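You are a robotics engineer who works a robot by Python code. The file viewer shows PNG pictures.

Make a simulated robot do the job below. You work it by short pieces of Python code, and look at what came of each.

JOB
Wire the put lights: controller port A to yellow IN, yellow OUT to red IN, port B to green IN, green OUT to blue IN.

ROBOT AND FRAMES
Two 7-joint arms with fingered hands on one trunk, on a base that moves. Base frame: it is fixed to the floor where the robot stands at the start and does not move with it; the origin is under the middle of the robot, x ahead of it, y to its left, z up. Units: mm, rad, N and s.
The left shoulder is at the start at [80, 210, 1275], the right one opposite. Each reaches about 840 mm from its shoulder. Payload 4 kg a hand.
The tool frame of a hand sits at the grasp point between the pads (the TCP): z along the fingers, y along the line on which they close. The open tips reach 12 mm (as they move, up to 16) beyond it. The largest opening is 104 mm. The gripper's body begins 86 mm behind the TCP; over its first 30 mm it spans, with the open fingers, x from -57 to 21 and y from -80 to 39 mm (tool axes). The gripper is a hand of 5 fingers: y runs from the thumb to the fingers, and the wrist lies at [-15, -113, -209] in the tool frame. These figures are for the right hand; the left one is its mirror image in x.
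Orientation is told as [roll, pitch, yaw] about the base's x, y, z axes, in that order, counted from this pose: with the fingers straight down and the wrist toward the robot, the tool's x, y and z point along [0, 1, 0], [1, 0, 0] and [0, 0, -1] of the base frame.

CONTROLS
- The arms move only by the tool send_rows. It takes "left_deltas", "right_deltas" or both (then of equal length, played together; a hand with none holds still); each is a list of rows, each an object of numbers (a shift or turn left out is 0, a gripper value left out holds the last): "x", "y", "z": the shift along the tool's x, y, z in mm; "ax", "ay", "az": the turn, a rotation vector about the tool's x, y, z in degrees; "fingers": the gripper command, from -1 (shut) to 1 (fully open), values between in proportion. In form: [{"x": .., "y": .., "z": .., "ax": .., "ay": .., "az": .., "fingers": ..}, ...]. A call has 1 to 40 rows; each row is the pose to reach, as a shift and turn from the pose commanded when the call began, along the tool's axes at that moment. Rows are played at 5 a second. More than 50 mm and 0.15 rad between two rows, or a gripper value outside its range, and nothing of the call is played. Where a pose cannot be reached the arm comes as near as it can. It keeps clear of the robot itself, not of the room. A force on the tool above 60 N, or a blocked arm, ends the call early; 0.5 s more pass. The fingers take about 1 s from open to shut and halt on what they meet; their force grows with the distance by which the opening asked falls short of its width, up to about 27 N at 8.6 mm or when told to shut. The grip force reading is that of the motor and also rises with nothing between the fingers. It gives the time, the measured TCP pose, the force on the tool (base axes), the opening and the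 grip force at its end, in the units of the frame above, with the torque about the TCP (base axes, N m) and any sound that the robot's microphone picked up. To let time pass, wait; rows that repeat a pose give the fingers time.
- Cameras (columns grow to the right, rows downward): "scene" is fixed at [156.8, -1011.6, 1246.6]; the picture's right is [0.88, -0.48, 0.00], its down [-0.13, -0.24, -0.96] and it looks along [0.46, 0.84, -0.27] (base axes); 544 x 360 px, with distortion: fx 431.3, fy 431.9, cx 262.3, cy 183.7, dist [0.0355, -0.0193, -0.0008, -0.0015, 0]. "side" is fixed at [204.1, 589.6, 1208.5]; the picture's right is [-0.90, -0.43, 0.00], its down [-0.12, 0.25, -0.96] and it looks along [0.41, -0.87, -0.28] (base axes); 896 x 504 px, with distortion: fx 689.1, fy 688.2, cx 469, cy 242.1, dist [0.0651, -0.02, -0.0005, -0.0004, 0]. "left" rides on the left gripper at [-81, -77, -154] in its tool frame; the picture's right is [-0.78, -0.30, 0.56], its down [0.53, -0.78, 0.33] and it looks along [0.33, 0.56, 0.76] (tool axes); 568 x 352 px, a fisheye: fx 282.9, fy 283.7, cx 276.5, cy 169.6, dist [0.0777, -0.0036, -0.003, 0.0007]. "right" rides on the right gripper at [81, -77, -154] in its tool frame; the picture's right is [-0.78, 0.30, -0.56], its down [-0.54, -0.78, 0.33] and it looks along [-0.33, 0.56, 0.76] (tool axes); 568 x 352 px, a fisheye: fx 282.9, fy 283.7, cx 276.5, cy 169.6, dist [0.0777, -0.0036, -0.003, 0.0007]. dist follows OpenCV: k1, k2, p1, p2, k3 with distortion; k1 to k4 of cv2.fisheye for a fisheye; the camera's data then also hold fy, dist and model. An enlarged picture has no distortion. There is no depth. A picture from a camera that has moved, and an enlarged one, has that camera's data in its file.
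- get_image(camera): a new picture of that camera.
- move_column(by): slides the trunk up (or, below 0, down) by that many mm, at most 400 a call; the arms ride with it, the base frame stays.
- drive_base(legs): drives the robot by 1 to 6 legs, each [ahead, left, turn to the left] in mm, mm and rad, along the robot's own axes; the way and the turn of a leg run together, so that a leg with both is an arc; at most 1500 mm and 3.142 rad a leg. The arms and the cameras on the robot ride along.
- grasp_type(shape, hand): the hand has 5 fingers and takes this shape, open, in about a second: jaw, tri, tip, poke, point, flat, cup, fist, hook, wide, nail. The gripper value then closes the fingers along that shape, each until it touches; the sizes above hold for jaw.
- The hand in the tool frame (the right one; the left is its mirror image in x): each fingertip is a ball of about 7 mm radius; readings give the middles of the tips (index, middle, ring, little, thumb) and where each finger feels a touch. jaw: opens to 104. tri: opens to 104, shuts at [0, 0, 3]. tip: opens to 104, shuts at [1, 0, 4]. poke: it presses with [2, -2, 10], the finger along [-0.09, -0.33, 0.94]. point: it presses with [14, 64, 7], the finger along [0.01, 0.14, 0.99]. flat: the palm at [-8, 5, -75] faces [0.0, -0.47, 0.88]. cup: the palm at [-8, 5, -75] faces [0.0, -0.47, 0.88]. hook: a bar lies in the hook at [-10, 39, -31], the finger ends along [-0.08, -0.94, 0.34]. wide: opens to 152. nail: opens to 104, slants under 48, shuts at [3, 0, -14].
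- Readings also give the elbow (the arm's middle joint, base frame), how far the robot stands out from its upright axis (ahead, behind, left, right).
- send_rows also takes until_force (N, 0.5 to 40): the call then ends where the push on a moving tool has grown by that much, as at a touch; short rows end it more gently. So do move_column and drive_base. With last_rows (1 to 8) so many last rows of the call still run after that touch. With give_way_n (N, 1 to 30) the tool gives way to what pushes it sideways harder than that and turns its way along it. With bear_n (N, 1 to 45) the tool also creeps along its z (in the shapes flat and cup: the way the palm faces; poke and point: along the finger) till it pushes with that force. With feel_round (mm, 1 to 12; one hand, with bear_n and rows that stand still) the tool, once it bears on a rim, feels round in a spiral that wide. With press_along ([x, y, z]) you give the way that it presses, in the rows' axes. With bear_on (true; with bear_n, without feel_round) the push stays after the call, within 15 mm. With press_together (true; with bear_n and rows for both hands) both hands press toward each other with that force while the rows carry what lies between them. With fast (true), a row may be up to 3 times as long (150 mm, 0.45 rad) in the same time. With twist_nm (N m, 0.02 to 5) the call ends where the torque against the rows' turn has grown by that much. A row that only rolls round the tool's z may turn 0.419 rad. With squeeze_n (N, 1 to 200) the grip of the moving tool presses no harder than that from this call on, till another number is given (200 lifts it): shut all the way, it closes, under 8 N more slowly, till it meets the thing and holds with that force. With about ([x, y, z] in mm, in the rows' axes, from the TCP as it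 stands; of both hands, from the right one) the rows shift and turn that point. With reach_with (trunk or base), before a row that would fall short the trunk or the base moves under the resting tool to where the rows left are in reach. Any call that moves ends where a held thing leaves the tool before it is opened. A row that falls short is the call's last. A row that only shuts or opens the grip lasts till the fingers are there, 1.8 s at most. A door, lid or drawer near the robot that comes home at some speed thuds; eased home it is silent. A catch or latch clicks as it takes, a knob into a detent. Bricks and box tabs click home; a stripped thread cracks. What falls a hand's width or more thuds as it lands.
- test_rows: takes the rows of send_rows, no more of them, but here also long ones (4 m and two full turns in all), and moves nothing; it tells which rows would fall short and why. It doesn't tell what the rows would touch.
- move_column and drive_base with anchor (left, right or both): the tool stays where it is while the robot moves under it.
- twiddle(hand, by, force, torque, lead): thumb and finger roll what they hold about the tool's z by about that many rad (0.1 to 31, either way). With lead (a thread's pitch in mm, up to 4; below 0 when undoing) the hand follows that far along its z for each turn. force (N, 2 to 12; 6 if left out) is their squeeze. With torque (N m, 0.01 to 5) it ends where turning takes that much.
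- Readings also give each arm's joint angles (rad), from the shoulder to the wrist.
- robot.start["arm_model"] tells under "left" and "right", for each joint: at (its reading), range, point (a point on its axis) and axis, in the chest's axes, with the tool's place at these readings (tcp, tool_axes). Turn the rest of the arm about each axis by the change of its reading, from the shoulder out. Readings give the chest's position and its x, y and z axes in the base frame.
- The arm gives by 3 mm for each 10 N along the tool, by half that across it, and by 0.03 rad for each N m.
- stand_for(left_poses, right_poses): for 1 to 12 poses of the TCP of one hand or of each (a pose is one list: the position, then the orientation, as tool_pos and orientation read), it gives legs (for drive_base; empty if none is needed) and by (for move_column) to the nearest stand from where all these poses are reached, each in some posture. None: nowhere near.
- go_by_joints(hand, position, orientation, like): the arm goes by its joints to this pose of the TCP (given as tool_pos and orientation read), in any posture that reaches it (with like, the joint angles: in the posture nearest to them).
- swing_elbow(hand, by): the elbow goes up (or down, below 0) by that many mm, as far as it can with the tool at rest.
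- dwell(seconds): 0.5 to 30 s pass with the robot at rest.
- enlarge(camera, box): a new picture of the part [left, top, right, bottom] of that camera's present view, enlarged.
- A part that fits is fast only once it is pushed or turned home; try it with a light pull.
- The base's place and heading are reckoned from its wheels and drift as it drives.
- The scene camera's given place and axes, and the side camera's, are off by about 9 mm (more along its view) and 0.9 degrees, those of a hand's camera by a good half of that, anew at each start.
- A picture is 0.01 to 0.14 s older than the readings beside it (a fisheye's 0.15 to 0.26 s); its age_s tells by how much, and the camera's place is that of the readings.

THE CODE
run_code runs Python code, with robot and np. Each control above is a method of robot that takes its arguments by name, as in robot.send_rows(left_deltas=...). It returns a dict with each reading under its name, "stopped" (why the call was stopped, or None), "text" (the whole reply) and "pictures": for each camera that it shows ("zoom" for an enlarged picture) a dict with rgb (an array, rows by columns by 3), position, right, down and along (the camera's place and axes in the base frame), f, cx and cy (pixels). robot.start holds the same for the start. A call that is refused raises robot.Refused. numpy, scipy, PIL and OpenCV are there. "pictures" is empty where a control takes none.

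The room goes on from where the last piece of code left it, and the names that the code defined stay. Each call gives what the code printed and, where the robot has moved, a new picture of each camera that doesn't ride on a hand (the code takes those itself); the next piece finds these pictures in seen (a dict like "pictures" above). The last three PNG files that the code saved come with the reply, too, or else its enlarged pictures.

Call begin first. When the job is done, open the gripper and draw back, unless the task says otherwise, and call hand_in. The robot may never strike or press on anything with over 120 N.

Request:
begin()

```text
The code runs in /workdir/runs/start0.
t: 0.0
left_tool_pos: [561.8, -40.8, 1205.9]
left_orientation: [0.002, 0.002, 0.0]
left_ft_force: [0.3, -0.8, 0.8]
left_ft_torque: [0.02, -0.01, 0.01]
left_finger_gap: 103.6
left_finger_force: 0.1
left_shape: jaw
left_fingertips: [[-6.5, 57.2, 2.5], [11.3, 59.2, 4.2], [28.0, 60.9, 0.6], [43.2, 55.9, -19.1], [-0.7, -58.5, 1.7]]
left_joint angles: [-0.14, 1.401, -0.716, 1.288, 0.426, -1.925, 0.81]
left_elbow: [371.2, 180.7, 1210.9]
right_tool_pos: [390.8, -446.3, 1256.9]
right_orientation: [0.002, 0.003, 0.0]
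right_ft_force: [0.2, 0.2, -0.5]
right_ft_torque: [0.01, 0.0, 0.01]
right_finger_gap: 103.9
right_finger_force: 0.0
right_shape: jaw
right_fingertips: [[6.2, 57.5, 2.5], [-11.0, 59.7, 4.1], [-27.9, 58.8, -0.2], [-43.3, 57.4, -19.9], [0.0, -59.0, 2.4]]
right_joint angles: [1.36, 1.396, -0.517, 1.682, 1.328, -1.983, 0.068]
right_elbow: [131.4, -498.1, 1206.4]
trunk travel left (down, up): [-650.0, 190.0]
robot x, y, heading: [-0.0, 0.1, 0.002]
stands out: [638.0, 270.0, 281.0, 558.0]
chest position: [3.4, -2.3, 1275.0]
chest axes: [[1.0, 0.0, -0.0026], [0.0, 1.0, 0.0016], [0.0026, -0.0016, 1.0]]
at 0 s; pictures: scene, side
```

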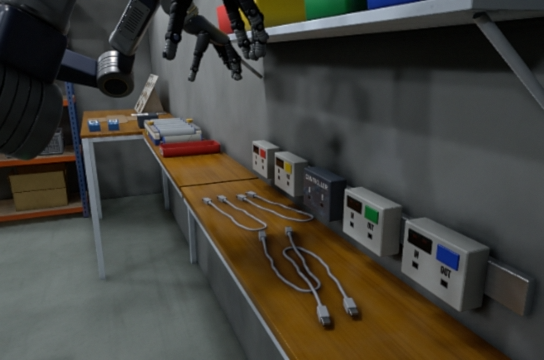

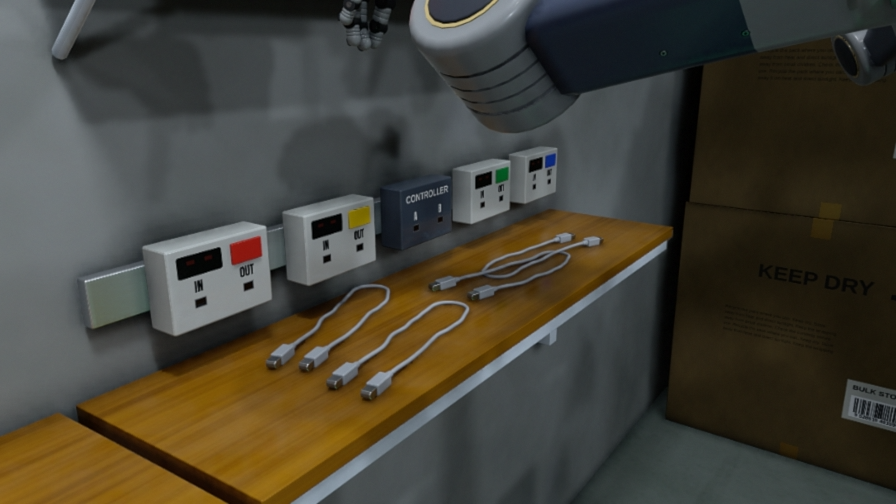

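```python
from PIL import Image
import cv2, json
print(robot.start.keys())
print(robot.start['arm_model'])
for k,v in robot.start['pictures'].items(): print(k,{a:b for a,b in v.items() if a!='rgb'})
def save(p,name,scale=1):
    im=Image.fromarray(np.asarray(p['rgb']).astype(np.uint8))
    if scale!=1: im=im.resize((int(im.width*scale),int(im.height*scale)),Image.LANCZOS)
    im.save(name)
r=robot.enlarge(camera='side',box=[240,270,480,410]); z1=r['pictures']['zoom']; save(z1,'a.png')
print({a:b for a,b in z1.items() if a!='rgb'}, z1['rgb'].shape)
r=robot.enlarge(camera='side',box=[400,200,640,335]); z2=r['pictures']['zoom']; save(z2,'b.png')
r=robot.get_image(camera='left'); l0=r['pictures']['left']; save(l0,'c.png',2)
print({a:b for a,b in l0.items() if a!='rgb'})
```

```text
dict_keys(['stopped', 'text', 't', 'left_tool_pos', 'left_orientation', 'left_ft_force', 'left_ft_torque', 'left_finger_gap', 'left_finger_force', 'left_shape', 'left_fingertips', 'left_joint angles', 'left_elbow', 'right_tool_pos', 'right_orientation', 'right_ft_force', 'right_ft_torque', 'right_finger_gap', 'right_finger_force', 'right_shape', 'right_fingertips', 'right_joint angles', 'right_elbow', 'trunk travel left (down, up)', 'robot x, y, heading', 'stands out', 'chest position', 'chest axes', 'pictures', 'arm_model'])
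{'left': {'at': [-0.13893, 1.40132, -0.71611, 1.2877, 0.42586, -1.92527, 0.81071], 'range': [[-1.8675, 1.8675], [-1.15192, 2.16421], [-2.56563, 2.56563], [0.03491, 2.56563], [-2.86234, 2.86234], [-2.00713, 2.00713], [-3.00197, 3.00197]], 'point': [[76.6, 212.1, 70.0], [76.7, 212.0, 0.0], [164.6, 199.7, -15.0], [369.1, 184.3, -64.7], [379.7, 118.1, 6.8], [441.9, -20.3, 143.2], [484.2, -20.4, 87.5]], 'axis': [[-0.0026, 0.0016, 1.0], [-0.1386, -0.9904, 0.0012], [-0.9766, 0.1368, 0.166], [-0.2125, -0.7328, -0.6464], [-0.3046, 0.6783, -0.6687], [-0.5771, -0.6899, -0.437], [-0.6049, 0.0017, 0.7963]], 'slides': [False, False, False, False, False, False, False], 'tcp': [556.1, -35.7, -65.5], 'tool_axes': [[0.0, 1.0, -0.0021], [1.0, 0.0, 0.0039], [0.0039, -0.0021, -1.0]]}, 'right': {'at': [1.36014, 1.39609, -0.51574, 1.68302, 1.32854, -1.98287, 0.06877], 'range': [[-1.8675, 1.8675], [-1.15192, 2.16421], [-2.56563, 2.56563], [0.03491, 2.56563], [-2.86234, 2.86234], [-2.00713, 2.00713], [-3.00197, 3.00197]], 'point': [[76.6, -207.9, 70.6], [76.7, -208.0, 0.6], [95.3, -294.7, -14.8], [128.4, -496.1, -68.1], [169.8, -470.6, 17.1], [268.8, -457.4, 195.0], [311.2, -457.5, 139.2]], 'axis': [[0.0026, -0.0016, -1.0], [-0.9779, -0.2091, -0.0022], [0.2064, -0.9633, -0.1718], [-0.834, -0.265, 0.484], [0.4854, 0.0648, 0.8719], [0.0547, -0.9975, 0.0437], [0.6051, -0.0017, -0.7962]], 'slides': [False, False, False, False, False, False, False], 'tcp': [383.1, -442.8, -13.8], 'tool_axes': [[-0.0001, 1.0, -0.0021], [1.0, 0.0001, 0.0041], [0.0041, -0.0021, -1.0]]}}
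scene {'position': array([  156.8, -1011.6,  1246.6]), 'right': array([ 0.8756, -0.4831,  0.    ]), 'down': array([-0.1316, -0.2384, -0.9622]), 'along': array([ 0.4648,  0.8425, -0.2723]), 'f': 431.3, 'cx': 262.3, 'cy': 183.7, 'fy': 431.9, 'dist': array([ 0.0355, -0.0193, -0.0008, -0.0015,  0.    ]), 'model': 'radial', 'age_s': 0.032}
right {'position': array([ 313.6, -365.5, 1413. ]), 'right': array([ 0.2945, -0.7782,  0.5548]), 'down': array([-0.7782, -0.5322, -0.3334]), 'along': array([ 0.5546, -0.3336, -0.7624]), 'f': 282.9, 'cx': 276.5, 'cy': 169.6, 'fy': 283.7, 'dist': array([ 0.0777, -0.0036, -0.003 ,  0.0007]), 'model': 'fisheye', 'age_s': 0.199}
left {'position': array([ 486.2, -122.3, 1361.4]), 'right': array([-0.2972, -0.7755, -0.557 ]), 'down': array([-0.7767,  0.5356, -0.3313]), 'along': array([ 0.5553,  0.3341, -0.7616]), 'f': 282.9, 'cx': 276.5, 'cy': 169.6, 'fy': 283.7, 'dist': array([ 0.0777, -0.0036, -0.003 ,  0.0007]), 'model': 'fisheye', 'age_s': 0.209}
side {'position': array([ 204.1,  589.6, 1208.5]), 'right': array([-0.9022, -0.4314,  0.    ]), 'down': array([-0.12  ,  0.251 , -0.9605]), 'along': array([ 0.4143, -0.8666, -0.2782]), 'f': 689.1, 'cx': 469.0, 'cy': 242.1, 'fy': 688.2, 'dist': array([ 0.0651, -0.02  , -0.0005, -0.0004,  0.    ]), 'model': 'radial', 'age_s': 0.031}
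{'position': array([ 204.1,  589.6, 1208.5]), 'right': array([-0.9022, -0.4314,  0.    ]), 'down': array([-0.12  ,  0.251 , -0.9605]), 'along': array([ 0.4143, -0.8666, -0.2782]), 'f': 2491.6, 'cx': 839.0, 'cy': -100.4, 'age_s': 0.031} (506, 896, 3)
{'position': array([ 486.2, -122.3, 1361.4]), 'right': array([-0.2972, -0.7755, -0.557 ]), 'down': array([-0.7767,  0.5356, -0.3313]), 'along': array([ 0.5553,  0.3341, -0.7616]), 'f': 282.9, 'cx': 276.5, 'cy': 169.6, 'fy': 283.7, 'dist': array([ 0.0777, -0.0036, -0.003 ,  0.0007]), 'model': 'fisheye', 'age_s': 0.209}
at 0 s; pictures: a.png, b.png, c.png
```

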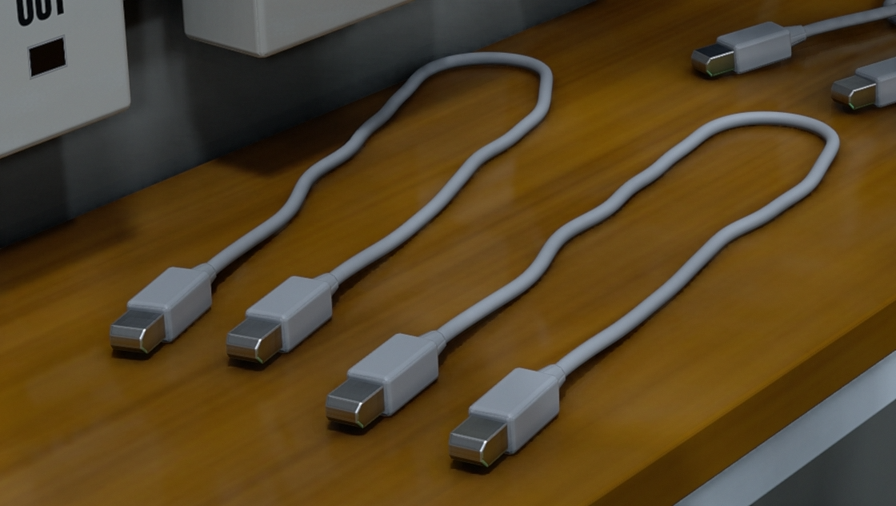

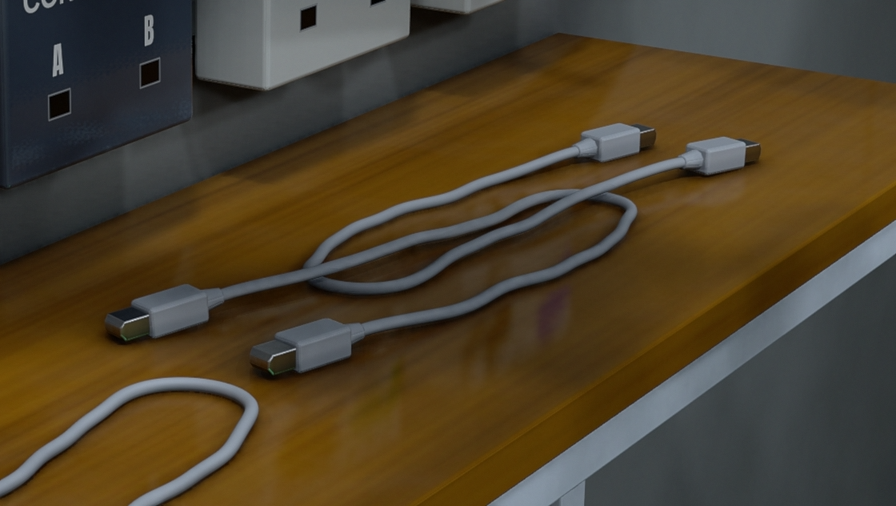

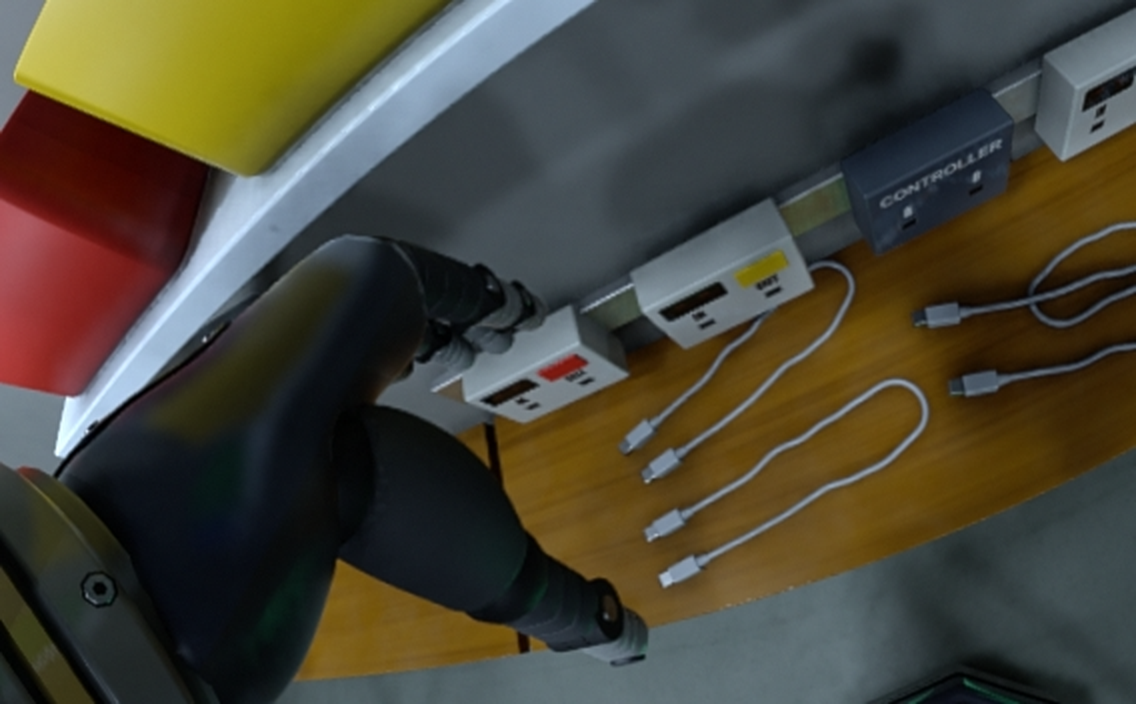

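```python
r=robot.enlarge(camera='side',box=[130,190,400,345]); z3=r['pictures']['zoom']; save(z3,'a.png')
r=robot.enlarge(camera='side',box=[255,335,405,410]); z4=r['pictures']['zoom']; save(z4,'b.png')
r=robot.get_image(camera='right'); r0=r['pictures']['right']; save(r0,'c.png',2)
```

```text
at 0 s; pictures: a.png, b.png, c.png
```

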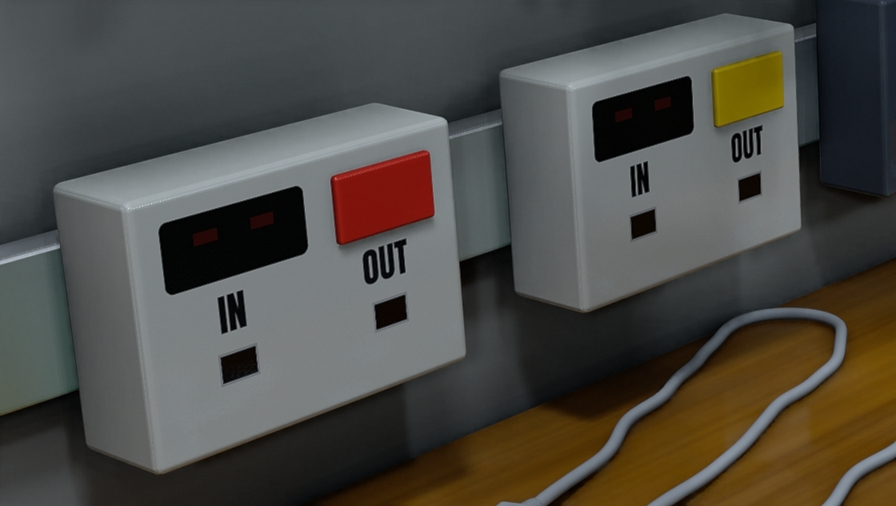

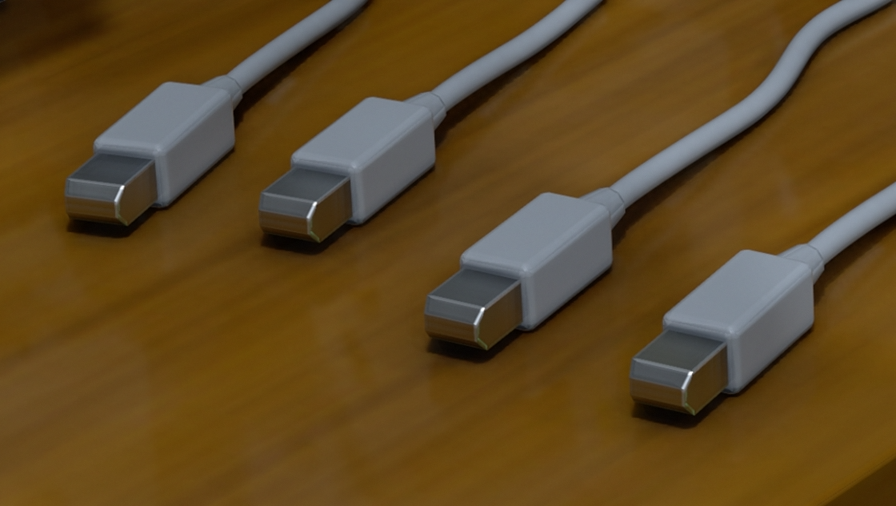

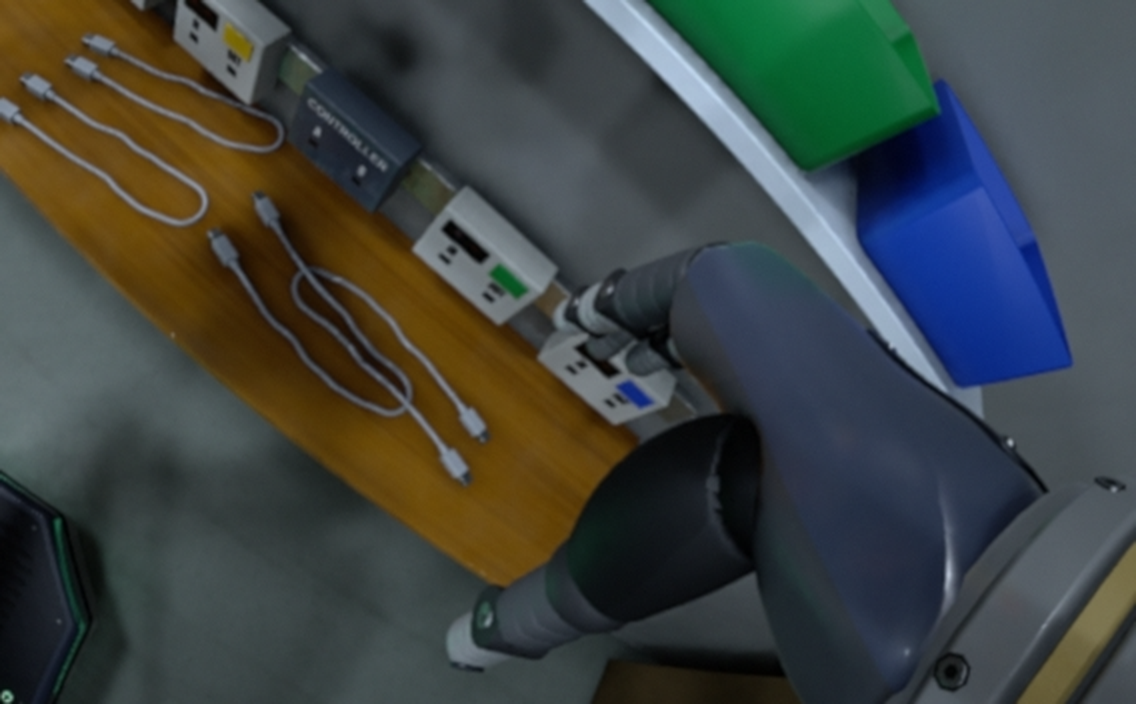

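```python
r=robot.enlarge(camera='scene',box=[290,160,500,320]); z5=r['pictures']['zoom']; save(z5,'a.png')
r=robot.enlarge(camera='scene',box=[190,180,380,335]); z6=r['pictures']['zoom']; save(z6,'b.png')
r=robot.enlarge(camera='side',box=[370,135,570,255]); z7=r['pictures']['zoom']; save(z7,'c.png')
```

```text
at 0 s; pictures: a.png, b.png, c.png
```

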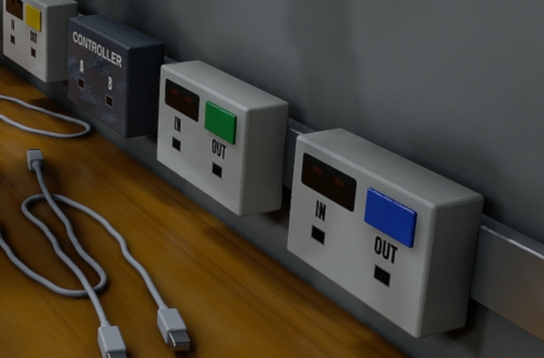

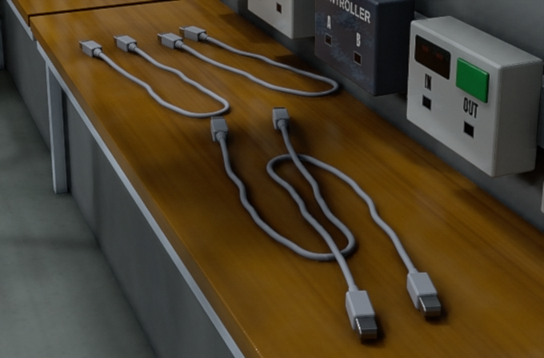

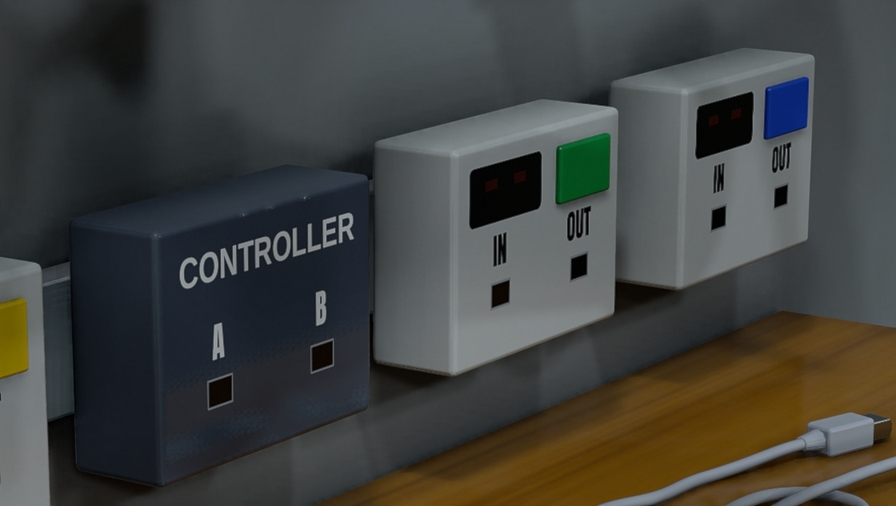

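```python
from scipy.spatial.transform import Rotation as Rot
from scipy.optimize import least_squares
np.set_printoptions(precision=2,suppress=True,linewidth=150)
def camR(p):
    R=np.array([p['right'],p['down'],p['along']],float).T
    U,S,Vt=np.linalg.svd(R); return U@Vt
def Kof(p): return np.array([[p['f'],0,p['cx']],[0,p.get('fy',p['f']),p['cy']],[0,0,1.]])
def nrm(p,u,v):
    pt=np.array([[[u,v]]],float)
    if p.get('model')=='fisheye':
        q=cv2.fisheye.undistortPoints(pt,Kof(p),np.array(p['dist'],float))[0,0]
    elif p.get('model')=='radial':
        q=cv2.undistortPoints(pt,Kof(p),np.array(p['dist'],float))[0,0]
    else: q=np.array([(u-p['cx'])/p['f'],(v-p['cy'])/p['f']])
    d=np.array([q[0],q[1],1.]); return d/np.linalg.norm(d)
def ray(p,u,v): return np.array(p['position'],float),camR(p)@nrm(p,u,v)
def projc(p,Xc):
    Xc=np.atleast_2d(Xc).astype(float)
    if p.get('model')=='fisheye':
        r=np.hypot(Xc[:,0],Xc[:,1]); th=np.arctan2(r,Xc[:,2]); k=p['dist']
        td=th*(1+k[0]*th**2+k[1]*th**4+k[2]*th**6+k[3]*th**8)
        return np.c_[p['f']*td*Xc[:,0]/r+p['cx'],p['fy']*td*Xc[:,1]/r+p['cy']]
    if p.get('model')=='radial':
        return cv2.projectPoints(Xc,np.zeros(3),np.zeros(3),Kof(p),np.array(p['dist'],float))[0][:,0]
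    return np.c_[p['f']*Xc[:,0]/Xc[:,2]+p['cx'],p['f']*Xc[:,1]/Xc[:,2]+p['cy']]
def proj(p,X): return projc(p,(np.atleast_2d(X)-p['position'])@camR(p))
def tri(rays):
    A=np.zeros((3,3));b=np.zeros(3)
    for o,d in rays:
        M=np.eye(3)-np.outer(d,d);A+=M;b+=M@o
    X=np.linalg.solve(A,b)
    return X,np.array([np.linalg.norm(np.cross(X-o,d)) for o,d in rays])
def onplane(p,u,v,ax,val):
    o,d=ray(p,u,v); return o+d*(val-o[ax])/d[ax]
obs={
'redIN':[(z3,239,364),(l0,533/2,406/2)],
'redOUT':[(z3,391,312),(l0,586/2,381/2)],
'yIN':[(z3,643,224),(l0,707/2,324/2),(r0,193/2,37/2),(z5,13,54)],
'yOUT':[(z3,750,187),(l0,773/2,292/2),(r0,232/2,71/2),(z5,33,54)][:3],
'A':[(z7,220,391),(l0,909/2,224/2),(r0,314/2,143/2),(z5,81,83)],
'B':[(z7,322,356),(l0,976/2,189/2),(r0,358/2,181/2),(z5,109,101)],
'gIN':[(z7,500,294),(r0,444/2,259/2),(z5,177,144)],
'gOUT':[(z7,579,265),(r0,488/2,298/2),(z5,217,170)],
'bIN':[(z7,718,216),(r0,571/2,369/2),(z5,318,235)],
'bOUT':[(z7,781,196),(r0,609/2,403/2),(z5,382,275)],
'p1':[(z4,165,110),(l0,640/2,433/2),(r0,102/2,45/2),(z6,197,31)],
'p2':[(z4,362,130),(l0,665/2,463/2),(r0,86/2,69/2),(z6,173,38)],
'p3':[(z4,540,228),(l0,668/2,522/2),(r0,40/2,87/2),(z6,127,41)],
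'p4':[(z4,737,287),(l0,684/2,569/2),(r0,8/2,111/2),(z6,92,46)],
'p5':[(z2,170,296),(l0,943/2,315/2),(r0,266/2,211/2),(z6,281,113)],
'p6':[(z2,313,331),(l0,980/2,383/2),(r0,224/2,250/2),(z6,219,123)],
'p7':[(z2,610,131),(r0,473/2,421/2),(z6,421,283)],
'p8':[(z2,715,144),(r0,454/2,463/2),(z6,360,302)],
}
obs['yIN']=obs['yIN'][:3]
for k,o in obs.items():
    X,e=tri([ray(*a) for a in o]); print(k,X,e)
```

```text
redIN [739.08 103.93 949.08] [2.49 2.49]
redOUT [730.85  44.7  948.84] [2.35 2.35]
yIN [711.93 -72.18 948.99] [3.62 2.82 2.58]
yOUT [ 703.86 -131.93  948.58] [3.68 2.24 2.23]
A [ 689.4  -251.42  949.89] [2.1  4.06 5.22 7.77]
B [ 680.87 -310.88  950.02] [2.33 3.87 4.87 7.08]
gIN [ 665.09 -427.31  949.42] [0.61 7.23 6.76]
gOUT [ 655.74 -486.57  949.84] [1.35 7.24 6.16]
bIN [ 638.73 -603.69  950.05] [1.37 6.33 5.16]
bOUT [ 629.55 -662.22  950.03] [1.36 6.54 5.68]
p1 [693.83  39.86 879.25] [ 2.36  5.09  7.92 11.21]
p2 [656.13  28.82 878.45] [ 3.18  5.75  7.34 10.77]
p3 [604.39  47.79 878.64] [2.12 4.71 6.75 9.95]
p4 [560.69  50.95 878.5 ] [2.96 5.28 6.85 9.89]
p5 [ 637.22 -245.08  880.8 ] [ 3.18  5.09  8.   10.62]
p6 [ 573.33 -236.81  880.24] [ 3.03  4.72  7.71 10.53]
p7 [ 561.44 -548.4   879.5 ] [1.27 8.1  7.12]
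p8 [ 510.08 -547.28  879.81] [1.19 8.9  8.01]
at 0 s; pictures: none, as the robot has not moved
```

```python
for sh in ['tri','nail','tip']:
    r=robot.grasp_type(shape=sh,hand='right')
    print(sh,'open',r['right_fingertips'],r['right_finger_gap'])
    for g in [-0.3,-0.7]:
        r=robot.send_rows(right_deltas=[{'fingers':g}]*2)
        print(sh,g,r['right_fingertips'],r['right_finger_gap'])
    z=robot.get_image(camera='right')['pictures']['right']; save(z,sh+'.png',2)
print(r['text'])
```

```text
tri open [[7.8, 58.8, 2.9], [-9.4, 59.1, 3.5], [-25.2, -7.4, -50.2], [-36.1, -9.6, -56.0], [0.0, -59.0, 2.4]] 102.0
tri -0.3 [[9.4, 24.5, 4.5], [-9.6, 25.3, 4.2], [-24.8, -7.1, -55.9], [-35.4, -7.3, -61.5], [-1.0, -25.5, 2.6]] 34.9
tri -0.7 [[9.4, 14.8, 3.3], [-9.2, 13.8, 3.1], [-24.9, -7.0, -56.5], [-36.6, -8.7, -61.7], [0.2, -13.4, 2.7]] 14.7
nail open [[0.8, 59.6, 2.0], [-8.5, -2.9, -45.1], [-25.0, -7.3, -54.7], [-37.0, -8.0, -61.8], [-0.9, -58.9, 2.6]] 99.3
nail -0.3 [[1.3, 24.9, -13.2], [-8.2, -4.1, -46.6], [-25.0, -7.3, -54.7], [-37.0, -8.0, -61.8], [2.0, -25.4, -15.1]] 36.3
nail -0.7 [[2.8, 14.8, -14.9], [-8.2, -4.1, -46.6], [-25.0, -7.3, -54.7], [-37.0, -8.0, -61.8], [3.5, -14.7, -15.5]] 15.4
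tip open [[0.2, 58.8, 1.9], [-8.2, -4.1, -46.6], [-25.0, -7.3, -54.7], [-37.0, -8.0, -61.8], [0.6, -57.9, 1.6]] 98.4
tip -0.3 [[0.6, 24.5, 3.4], [-8.2, -4.1, -46.6], [-25.0, -7.3, -54.7], [-36.1, -7.8, -61.8], [0.3, -27.3, 2.8]] 33.7
tip -0.7 [[0.6, 13.9, 4.0], [-8.2, -4.1, -46.6], [-25.0, -7.3, -54.7], [-37.1, -7.9, -61.3], [-0.1, -14.9, 3.2]] 12.7
t: 13.7
left_tool_pos: [561.4, -41.1, 1206.2]
left_orientation: [0.002, 0.002, 0.0]
left_ft_force: [-0.4, -0.2, 0.7]
left_mean force: [-0.14, -0.07, -0.16]
left_ft_torque: [0.0, -0.01, 0.01]
left_finger_gap: 103.6
left_finger_force: 0.1
left_shape: jaw
left_fingertips: [[-6.5, 57.2, 2.5], [11.3, 59.2, 4.2], [28.0, 60.9, 0.6], [43.2, 55.9, -19.1], [-0.7, -58.5, 1.7]]
left_joint angles: [-0.14, 1.403, -0.716, 1.286, 0.426, -1.927, 0.81]
left_elbow: [371.2, 180.7, 1210.9]
right_tool_pos: [388.1, -445.3, 1259.0]
right_orientation: [0.002, 0.003, 0.0]
right_ft_force: [-0.2, -0.7, -0.3]
right_mean force: [0.11, 0.05, 0.03]
right_ft_torque: [0.01, 0.04, -0.01]
right_finger_gap: 12.7
right_finger_force: 0.0
right_shape: tip
right_fingertips: [[0.6, 13.9, 4.0], [-8.2, -4.1, -46.6], [-25.0, -7.3, -54.7], [-37.1, -7.9, -61.3], [-0.1, -14.9, 3.2]]
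right_joint angles: [1.36, 1.398, -0.511, 1.686, 1.333, -1.99, 0.075]
right_elbow: [131.3, -495.4, 1205.3]
right joints allow a turn about the tool's z of: [1.047, -1.396]
trunk travel left (down, up): [-650.0, 190.0]
robot x, y, heading: [-0.0, 0.1, 0.002]
stands out: [638.0, 270.0, 281.0, 558.0]
chest position: [3.3, -2.3, 1275.0]
chest axes: [[1.0, 0.0, -0.0025], [0.0, 1.0, 0.0016], [0.0025, -0.0016, 1.0]]
at 14 s; pictures: scene, side, tri.png, nail.png, tip.png
```

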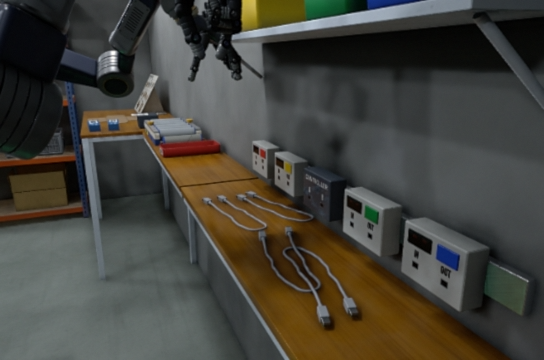

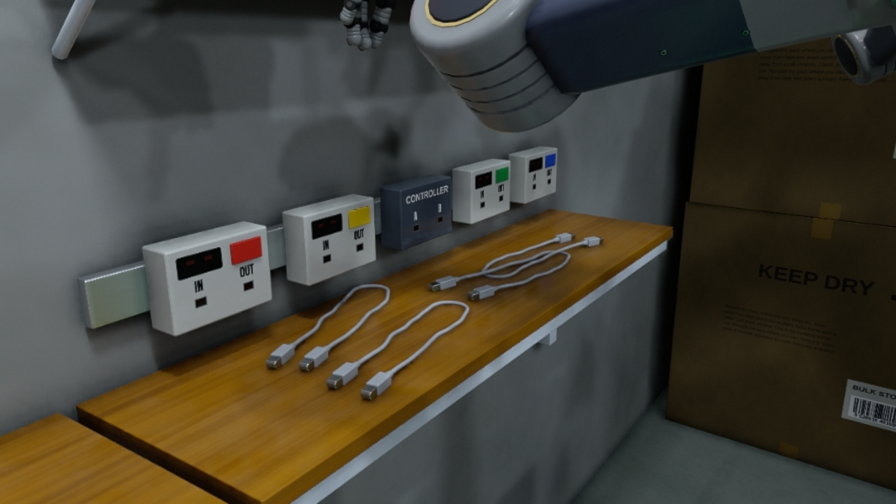

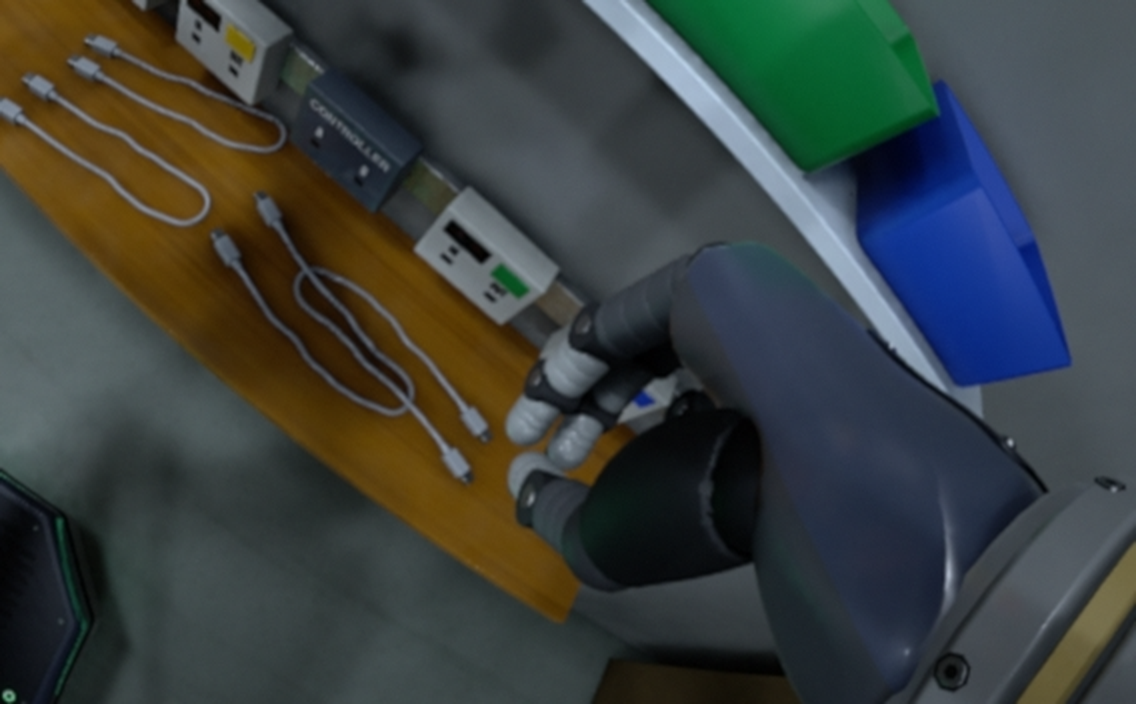

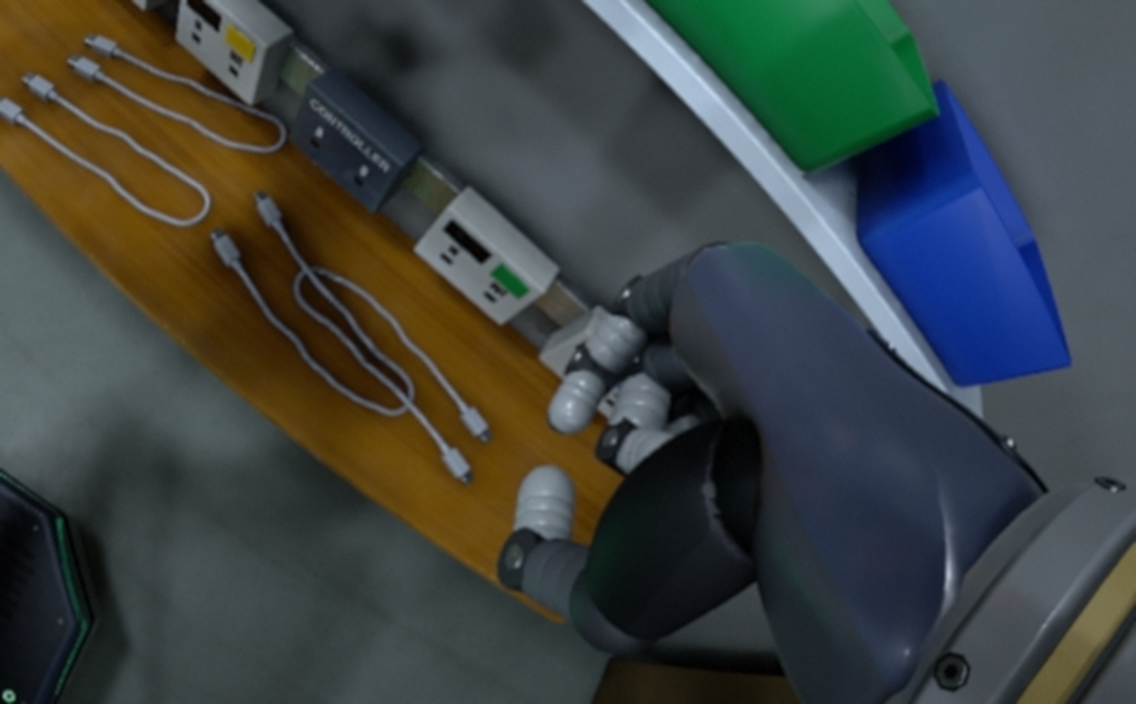

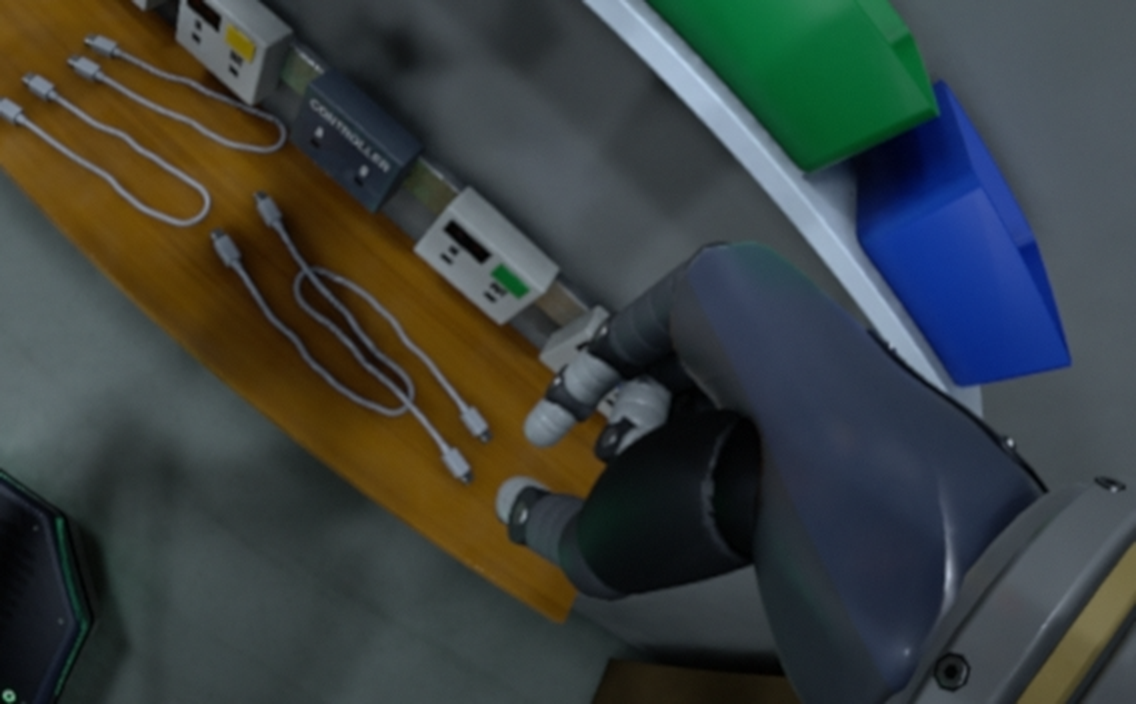

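```python
ang=np.radians(-8.13)
n=np.array([np.cos(ang),np.sin(ang),0]); t=np.array([-np.sin(ang),np.cos(ang),0]); up=np.array([0,0,1.])
O=np.array([689.4,-251.4,0])
def W(X): X=np.array(X)-O; return np.array([X@n,X@t,X[2]])
def B(a,b,c): return O+a*n+b*t+c*up
sc0=robot.start['pictures']['scene']; sd0=robot.start['pictures']['side']
def line_t(obs):
    A=[];b=[]
    for p,u,v in obs:
        o,d=ray(p,u,v); o=W(o); d=np.array([d@n,d[2]]); d/=np.linalg.norm(d)
        m=np.array([-d[1],d[0]]); A.append(m); b.append(m@o[[0,2]])
    return np.linalg.lstsq(np.array(A),np.array(b),rcond=None)[0]
print('shelf lower front edge',line_t([(sc0,300,28),(sc0,400,15),(l0,400/2,150/2),(l0,550/2,35/2),(r0,700/2,150/2),(r0,600/2,20/2)]))
print('bench front edge',line_t([(sd0,500,335),(l0,800/2,590/2),(r0,175/2,337/2),(sc0,280,345)]))
for nm,o in {'red TL front':[(z3,128,208),(l0,465/2,400/2)],'red TR front':[(z3,447,119),(l0,577/2,345/2)],'red BR front':[(z3,466,356),(l0,627/2,374/2)],'red TR back':[(z3,375,103),(l0,572/2,306/2)],'y TL back':[(z3,501,72),(l0,631/2,273/2)],'y BL front':[(z3,583,312),(l0,686/2,348/2)]}.items():
    X,e=tri([ray(*a) for a in o]); print(nm,W(X),e)
# plug size from z4 at top height 879
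for nm,uv in {'body front L':(459,258),'body front R':(527,271),'body rear R':(611,205),'body rear L':(548,192)}.items(): print(nm,onplane(z4,*uv,2,879))
for nm,uv in {'nose base L':(462,268),'nose base R':(522,280),'nose front R':(486,309),'nose front L':(428,296)}.items(): print(nm,onplane(z4,*uv,2,877))
def onface(p,u,v,off=0):
    o,d=ray(p,u,v); return W(o+d*(off-(o-O)@n)/(d@n))
for uv in [(220,356),(257,344),(258,373),(222,385)]: print(onface(z3,*uv))
```

```text
shelf lower front edge [-109.48 1294.2 ]
bench front edge [-221.57  883.11]
red TL front [   0.64  389.66 1008.92] [1.63 1.63]
red TR front [  -1.15  269.43 1010.23] [1.87 1.87]
red BR front [  0.38 268.64 923.47] [1.71 1.71]
red TR back [  36.97  267.38 1008.95] [3.44 3.44]
y TL back [  37.4   209.95 1008.98] [2.84 2.84]
y BL front [  1.29 210.1  921.63] [3.28 3.28]
body front L [611.87  64.69 879.  ]
body front R [598.45  63.63 879.  ]
body rear R [599.87  36.36 879.  ]
body rear L [612.95  36.89 879.  ]
nose base L [611.62  64.36 877.  ]
nose base R [599.66  63.57 877.  ]
nose front R [598.94  74.9  877.  ]
nose front L [610.64  75.3  877.  ]
[ -0.   366.65 955.55]
[  0.   353.09 955.33]
[ -0.   353.9  945.69]
[ -0.   367.14 945.94]
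at 14 s; pictures: none, as the robot has not moved
```

```python
R0=np.array([[0,1,0],[1,0,0],[0,0,-1.]]).T
def Rof(o): return Rot.from_euler('xyz',o).as_matrix()@R0
def oof(R): return Rot.from_matrix(R@R0.T).as_euler('xyz')
AM=robot.start['arm_model']
def fk(h,q,chest=None):
    m=AM[h]; R=np.eye(3); p=np.zeros(3); pts=[]
    for i in range(7):
        a=np.array(m['axis'][i]); a=a/np.linalg.norm(a); c=np.array(m['point'][i])
        pts.append(R@c+p)
        Ri=Rot.from_rotvec(a*(q[i]-m['at'][i])).as_matrix()
        p=R@(c-Ri@c)+p; R=R@Ri
    ch=np.array([3.4,-2.3,1275.]) if chest is None else np.array(chest)
    return R@np.array(m['tcp'])+p+ch, R@np.array(m['tool_axes']).T, np.array(pts)+ch
print(fk('right',r['right_joint angles'])[0], r['right_tool_pos'])
def ik(h,P,R,q0,chest=None,w=0.02):
    rg=np.array(AM[h]['range']); mid=rg.mean(1); half=(rg[:,1]-rg[:,0])/2
    def f(q):
        p,Rr,_=fk(h,q,chest)
        return np.r_[(p-P)/100,Rot.from_matrix(Rr@R.T).as_rotvec()*2,w*((q-mid)/half)**3]
    s=least_squares(f,np.clip(q0,rg[:,0]+1e-3,rg[:,1]-1e-3),bounds=(rg[:,0],rg[:,1]))
    p,Rr,pts=fk(h,s.x,chest)
    return s.x,np.linalg.norm(p-P),np.min(half-abs(s.x-mid)),pts
def grip_R(h,d,a,opt=1):
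    # d: plug direction (horizontal), a: tilt deg; nose on the index side when opt=1
    d=np.array(d,float); d/=np.linalg.norm(d); a=np.radians(a)
    z=d*np.sin(a)-up*np.cos(a); x=d*np.cos(a)+up*np.sin(a)
    x=x*opt*(1 if h=='right' else -1)
    return np.c_[x,np.cross(z,x),z]
ports={'redIN':[739.1,103.9,949.1],'yOUT':[703.9,-131.9,948.6],'yIN':[711.9,-72.2,949],'A':[689.4,-251.4,949.9],'B':[680.9,-310.9,950],'gIN':[665.1,-427.3,949.4],'gOUT':[655.7,-486.6,949.8],'bIN':[638.7,-603.7,950]}
ports={k:np.array(v) for k,v in ports.items()}
qR=np.array(r['right_joint angles'])
for cz in [1275,1375]:
  ch=[3.4,-2.3,cz]
  q,e,mg,pts=ik('right',np.array([605,48,874.]),grip_R('right',[0,1,0],35),qR,ch); print(cz,'pick',q,round(e,1),round(mg,2),pts[3])
  for k,P in ports.items():
    q2,e,mg,pts=ik('right',P-14*n,grip_R('right',n,35),q,ch); print(k,q2,round(e,1),round(mg,2),pts[3])
```

```text
[ 384.77 -443.82 1262.23] [388.1, -445.3, 1259.0]
1275 pick [ 0.08  0.59 -0.67  1.09  0.52 -0.73  0.64] 0.0 1.06 [ 232.07 -235.05 1017.33]
redIN [-0.69  1.3   0.44  0.03 -1.27 -1.26  2.71] 51.7 0.0 [ 295.08  -23.75 1178.71]
yOUT [-0.63  1.06  0.81  0.59 -1.54 -1.3   2.29] 0.0 0.55 [ 278.67  -49.18 1117.43]
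yIN [-0.54  1.21  0.53  0.18 -1.38 -1.39  2.55] 0.1 0.14 [ 310.76  -59.98 1154.71]
A [-0.6   0.94  0.97  0.95 -1.46 -1.12  1.95] 0.0 0.89 [ 265.64  -64.96 1088.89]
B [-0.53  0.9   1.01  1.04 -1.38 -1.04  1.8 ] 0.0 0.97 [ 269.43  -80.17 1081.62]
gIN [-0.31  0.88  1.01  1.09 -1.2  -0.91  1.53] 0.0 1.06 [ 288.92 -127.24 1075.83]
gOUT [-0.15  0.88  0.98  1.06 -1.09 -0.86  1.4 ] 0.0 1.03 [ 299.68 -159.97 1076.43]
bIN [ 0.21  0.94  0.85  0.86 -0.92 -0.77  1.22] 0.0 0.83 [ 313.4  -244.33 1088.96]
1375 pick [-0.19  0.55 -0.24  0.72  0.63 -0.47  0.21] 0.0 0.68 [ 219.22 -188.82 1109.91]
redIN [-0.68  1.16  0.95  0.03  1.35  1.08 -0.34] 70.8 0.0 [ 281.49  -28.13 1246.51]
yOUT [-0.41  1.09  0.2   0.05 -1.12 -1.21  2.7 ] 0.4 0.02 [ 314.24 -104.66 1219.28]
yIN [-0.49  1.11  0.25  0.03 -1.15 -1.2   2.74] 14.5 0.0 [ 308.09  -84.04 1225.62]
A [-0.45  0.82  0.77  0.65 -1.41 -1.04  2.26] 0.0 0.62 [ 263.99 -107.57 1161.03]
B [-0.39  0.77  0.84  0.77 -1.37 -0.95  2.11] 0.0 0.73 [ 259.55 -120.27 1151.77]
gIN [-0.18  0.75  0.88  0.83 -1.26 -0.77  1.84] 0.0 0.79 [ 269.77 -159.7  1147.84]
gOUT [-0.04  0.77  0.88  0.79 -1.19 -0.69  1.71] 0.0 0.76 [ 279.05 -187.77 1151.27]
bIN [ 0.34  0.87  0.75  0.55 -1.09 -0.55  1.55] 0.0 0.51 [ 293.52 -270.6  1172.54]
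at 14 s; pictures: none, as the robot has not moved
```

```python
S=dict(r)
def upd(r):
    global S
    if 'right_tool_pos' in r: S=r
    return r
def pose(h): return np.array(S[h+'_tool_pos'],float),Rof(S[h+'_orientation'])
def mkrow(dp,rv,f=None):
    d={'x':float(dp[0]),'y':float(dp[1]),'z':float(dp[2]),'ax':float(np.degrees(rv[0])),'ay':float(np.degrees(rv[1])),'az':float(np.degrees(rv[2]))}
    if f is not None: d['fingers']=float(f)
    return d
def rows_to(h,P=None,R=None,step=25,astep=0.09,f=None,nmin=1):
    p0,Rc=pose(h)
    dp=np.zeros(3) if P is None else Rc.T@(np.array(P,float)-p0)
    rv=np.zeros(3) if R is None else Rot.from_matrix(Rc.T@R).as_rotvec()
    N=int(min(40,max(nmin,np.ceil(np.linalg.norm(dp)/step),np.ceil(np.linalg.norm(rv)/astep))))
    return [mkrow(dp*(i+1)/N,rv*(i+1)/N,f) for i in range(N)]
def st(h):
    p,R=pose(h)
    print(h,'W',W(p),'P',p,'F',S[h+'_ft_force'],'gap',S[h+'_finger_gap'],'gf',S[h+'_finger_force'],'q',np.array(S[h+'_joint angles']),'stop',S['stopped'])
def send(h,rows,**k): return upd(robot.send_rows(**{h+'_deltas':rows},**k))
def move(h,P=None,R=None,step=25,astep=0.09,f=None,nmin=1,quiet=False,**k):
    r=send(h,rows_to(h,P,R,step,astep,f,nmin),**k)
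    p,Rc=pose(h)
    e=0 if P is None else np.linalg.norm(p-P); ea=0 if R is None else Rot.from_matrix(Rc.T@R).magnitude()
    if not quiet or r['stopped'] or e>3: print('  move',h,'err %.1f %.3f'%(e,ea),'stop',r['stopped'])
    return r
def test(h,P=None,R=None):
    r=robot.test_rows(**{h+'_deltas':rows_to(h,P,R)}); print(r['text']); return r
test('left',[430,200,1130],R0)
test('left',[300,330,800],Rof([0,0,0]))
qL=np.array(S['left_joint angles'])
for P in [[430,200,1130],[330,330,950],[280,330,750]]:
    qL,e,mg,pts=ik('left',np.array(P),R0,qL); print(P,qL,e,mg,pts[3],pts[5])
```

```text
every row is in reach
left fingertips at the last pose, as now bent (base frame): [[488.0, 197.0, 1127.0], [489.0, 214.0, 1126.0], [490.0, 231.0, 1130.0], [487.0, 246.0, 1149.0], [371.0, 203.0, 1128.0]]
every row is in reach
left fingertips at the last pose, as now bent (base frame): [[358.0, 326.0, 797.0], [359.0, 343.0, 796.0], [360.0, 360.0, 800.0], [357.0, 375.0, 819.0], [241.0, 332.0, 797.0]]
[430, 200, 1130] [ 1.1   1.61 -1.29  2.17  1.2  -1.46  1.07] 0.007570947989496634 0.3967565243792177 [ 199.29  485.68 1281.43] [ 316.62  214.97 1339.17]
[330, 330, 950] [ 1.71  1.72 -2.28  2.24  0.43 -0.51  1.21] 0.026061800079553676 0.15872725095088813 [  24.49  499.82 1330.84] [ 216.66  344.95 1159.18]
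[280, 330, 750] [ 1.87  1.11 -2.57  1.74  0.05 -0.38  1.02] 11.95951580606568 4.440892098500626e-16 [ -10.56  470.27 1155.56] [192.4  352.39 967.69]
at 14 s; pictures: scene, side
```

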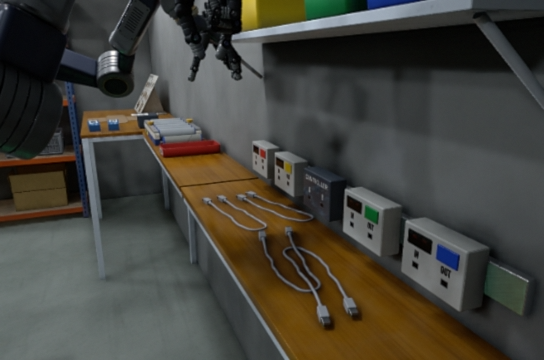

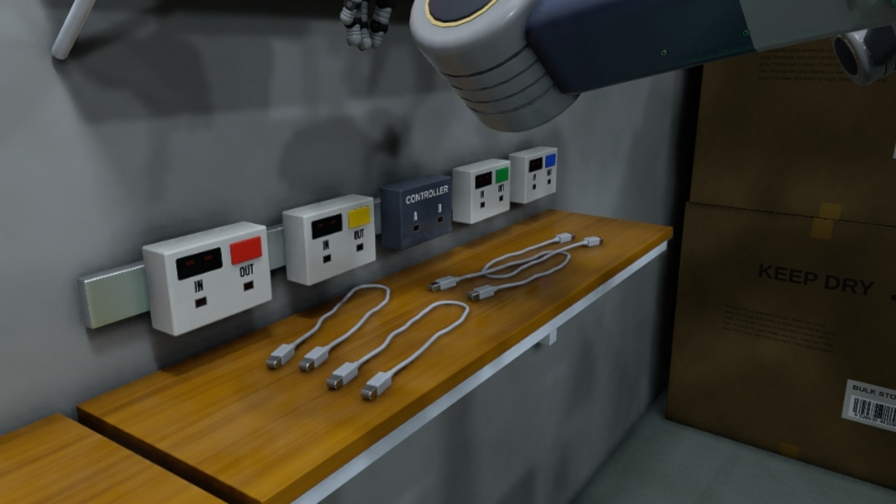

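```python
for q in [[0.2,0.0,0,0.7,0,0,0.8],[0.2,-0.2,0,1.0,0,-0.5,0.],[0.3,-0.3,0,1.0,0,-0.5,0.],[0.3,-0.3,0,1.0,0,-0.5,1.0],[0.5,-0.3,0,0.9,0,-0.3,0.0]]:
    p,R,pts=fk('left',q); print(q,p,oof(R),pts[3],pts[5])
```

```text
[0.2, 0.0, 0, 0.7, 0, 0, 0.8] [411.92 238.98 570.27] [-0.49  0.1   0.81] [ 61.22 205.3  974.87] [266.17 246.35 758.78]
[0.2, -0.2, 0, 1.0, 0, -0.5, 0.0] [266.87 230.78 555.45] [-0.    0.34  0.2 ] [  3.16 193.56 984.7 ] [228.21 238.73 790.56]
[0.3, -0.3, 0, 1.0, 0, -0.5, 0.0] [194.2  227.58 540.33] [-0.    0.44  0.3 ] [-22.21 177.45 994.03] [177.59 238.69 777.89]
[0.3, -0.3, 0, 1.0, 0, -0.5, 1.0] [227.93 214.13 546.17] [-0.2   0.53  1.19] [-22.21 177.45 994.03] [177.59 238.69 777.89]
[0.5, -0.3, 0, 0.9, 0, -0.3, 0.0] [189.1  249.93 522.94] [-0.    0.34  0.5 ] [-13.84 157.59 994.08] [149.91 246.3  758.07]
at 14 s; pictures: none, as the robot has not moved
```

```python
move('left',[500,20,1080],R0); st('left'); print(S['left_elbow'])
upd(robot.swing_elbow(hand='left',by=-120)); st('left'); print(S['left_elbow'])
```

```text
move left err 1.9 0.003 stop None
left W [-224.72  240.84 1078.9 ] P [ 501.    18.8 1078.9] F [0.7, -0.6, 0.3] gap 103.6 gf 0.1 q [ 0.11  0.96 -0.87  1.76  0.3  -1.9   0.87] stop None
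[313.5, 251.4, 1090.2]
left W [-226.08  241.15 1080.3 ] P [ 499.7   19.3 1080.3] F [-0.5, 0.0, 0.2] gap 103.6 gf 0.1 q [-0.23  0.77 -0.38  1.76 -0.08 -1.94  0.53] stop None
[273.5, 173.0, 1048.1]
at 17 s; pictures: scene, side
```

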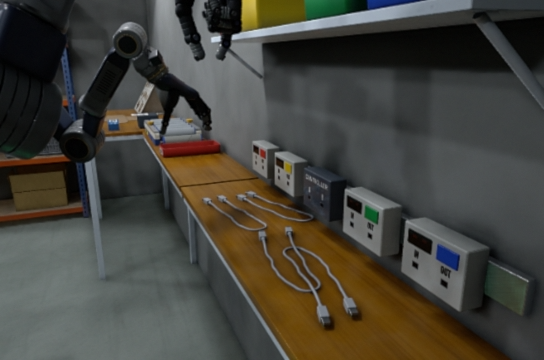

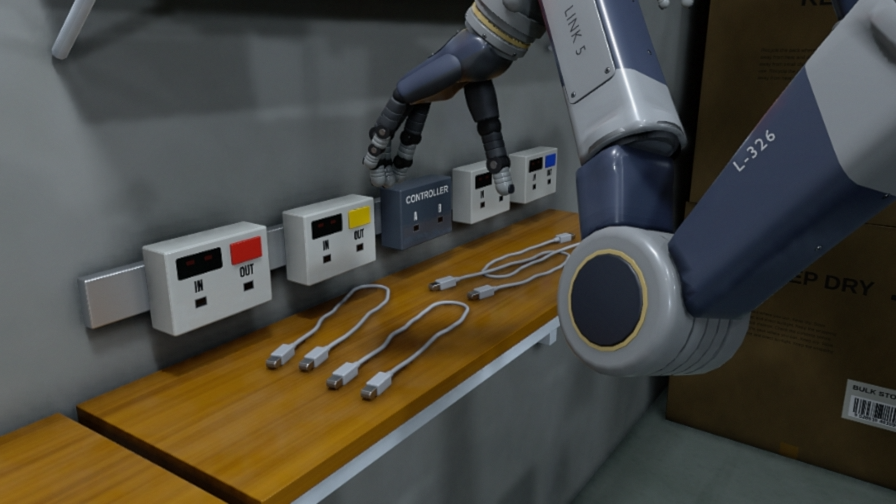

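```python
upd(robot.grasp_type(shape='tip',hand='left'))
move('left',[400,230,960],Rof([0,0,0.1]),f=-0.3); st('left'); print(S['left_elbow'])
move('left',[350,290,700],Rof([0,0,0.2])); st('left'); print(S['left_elbow'],S['stands out'])
```

```text
move left err 2.7 0.007 stop None
left W [-353.44  437.61  958.6 ] P [401.4 231.8 958.6] F [-0.6, -0.2, 0.1] gap 34.9 gf 0.0 q [ 0.29 -0.02 -0.16  2.21  0.03 -1.55 -0.03] stop None
[54.1, 204.2, 976.2]
  move left err 3.1 0.007 stop None
left W [-412.89  491.04  700.5 ] P [350.1 293.1 700.5] F [-0.2, 0.2, 0.2] gap 34.9 gf 0.2 q [ 0.36 -0.33  0.06  1.54  0.26 -0.59 -0.39] stop None
[-28.4, 166.2, 996.6] [431.0, 270.0, 358.0, 557.0]
at 23 s; pictures: scene, side
```

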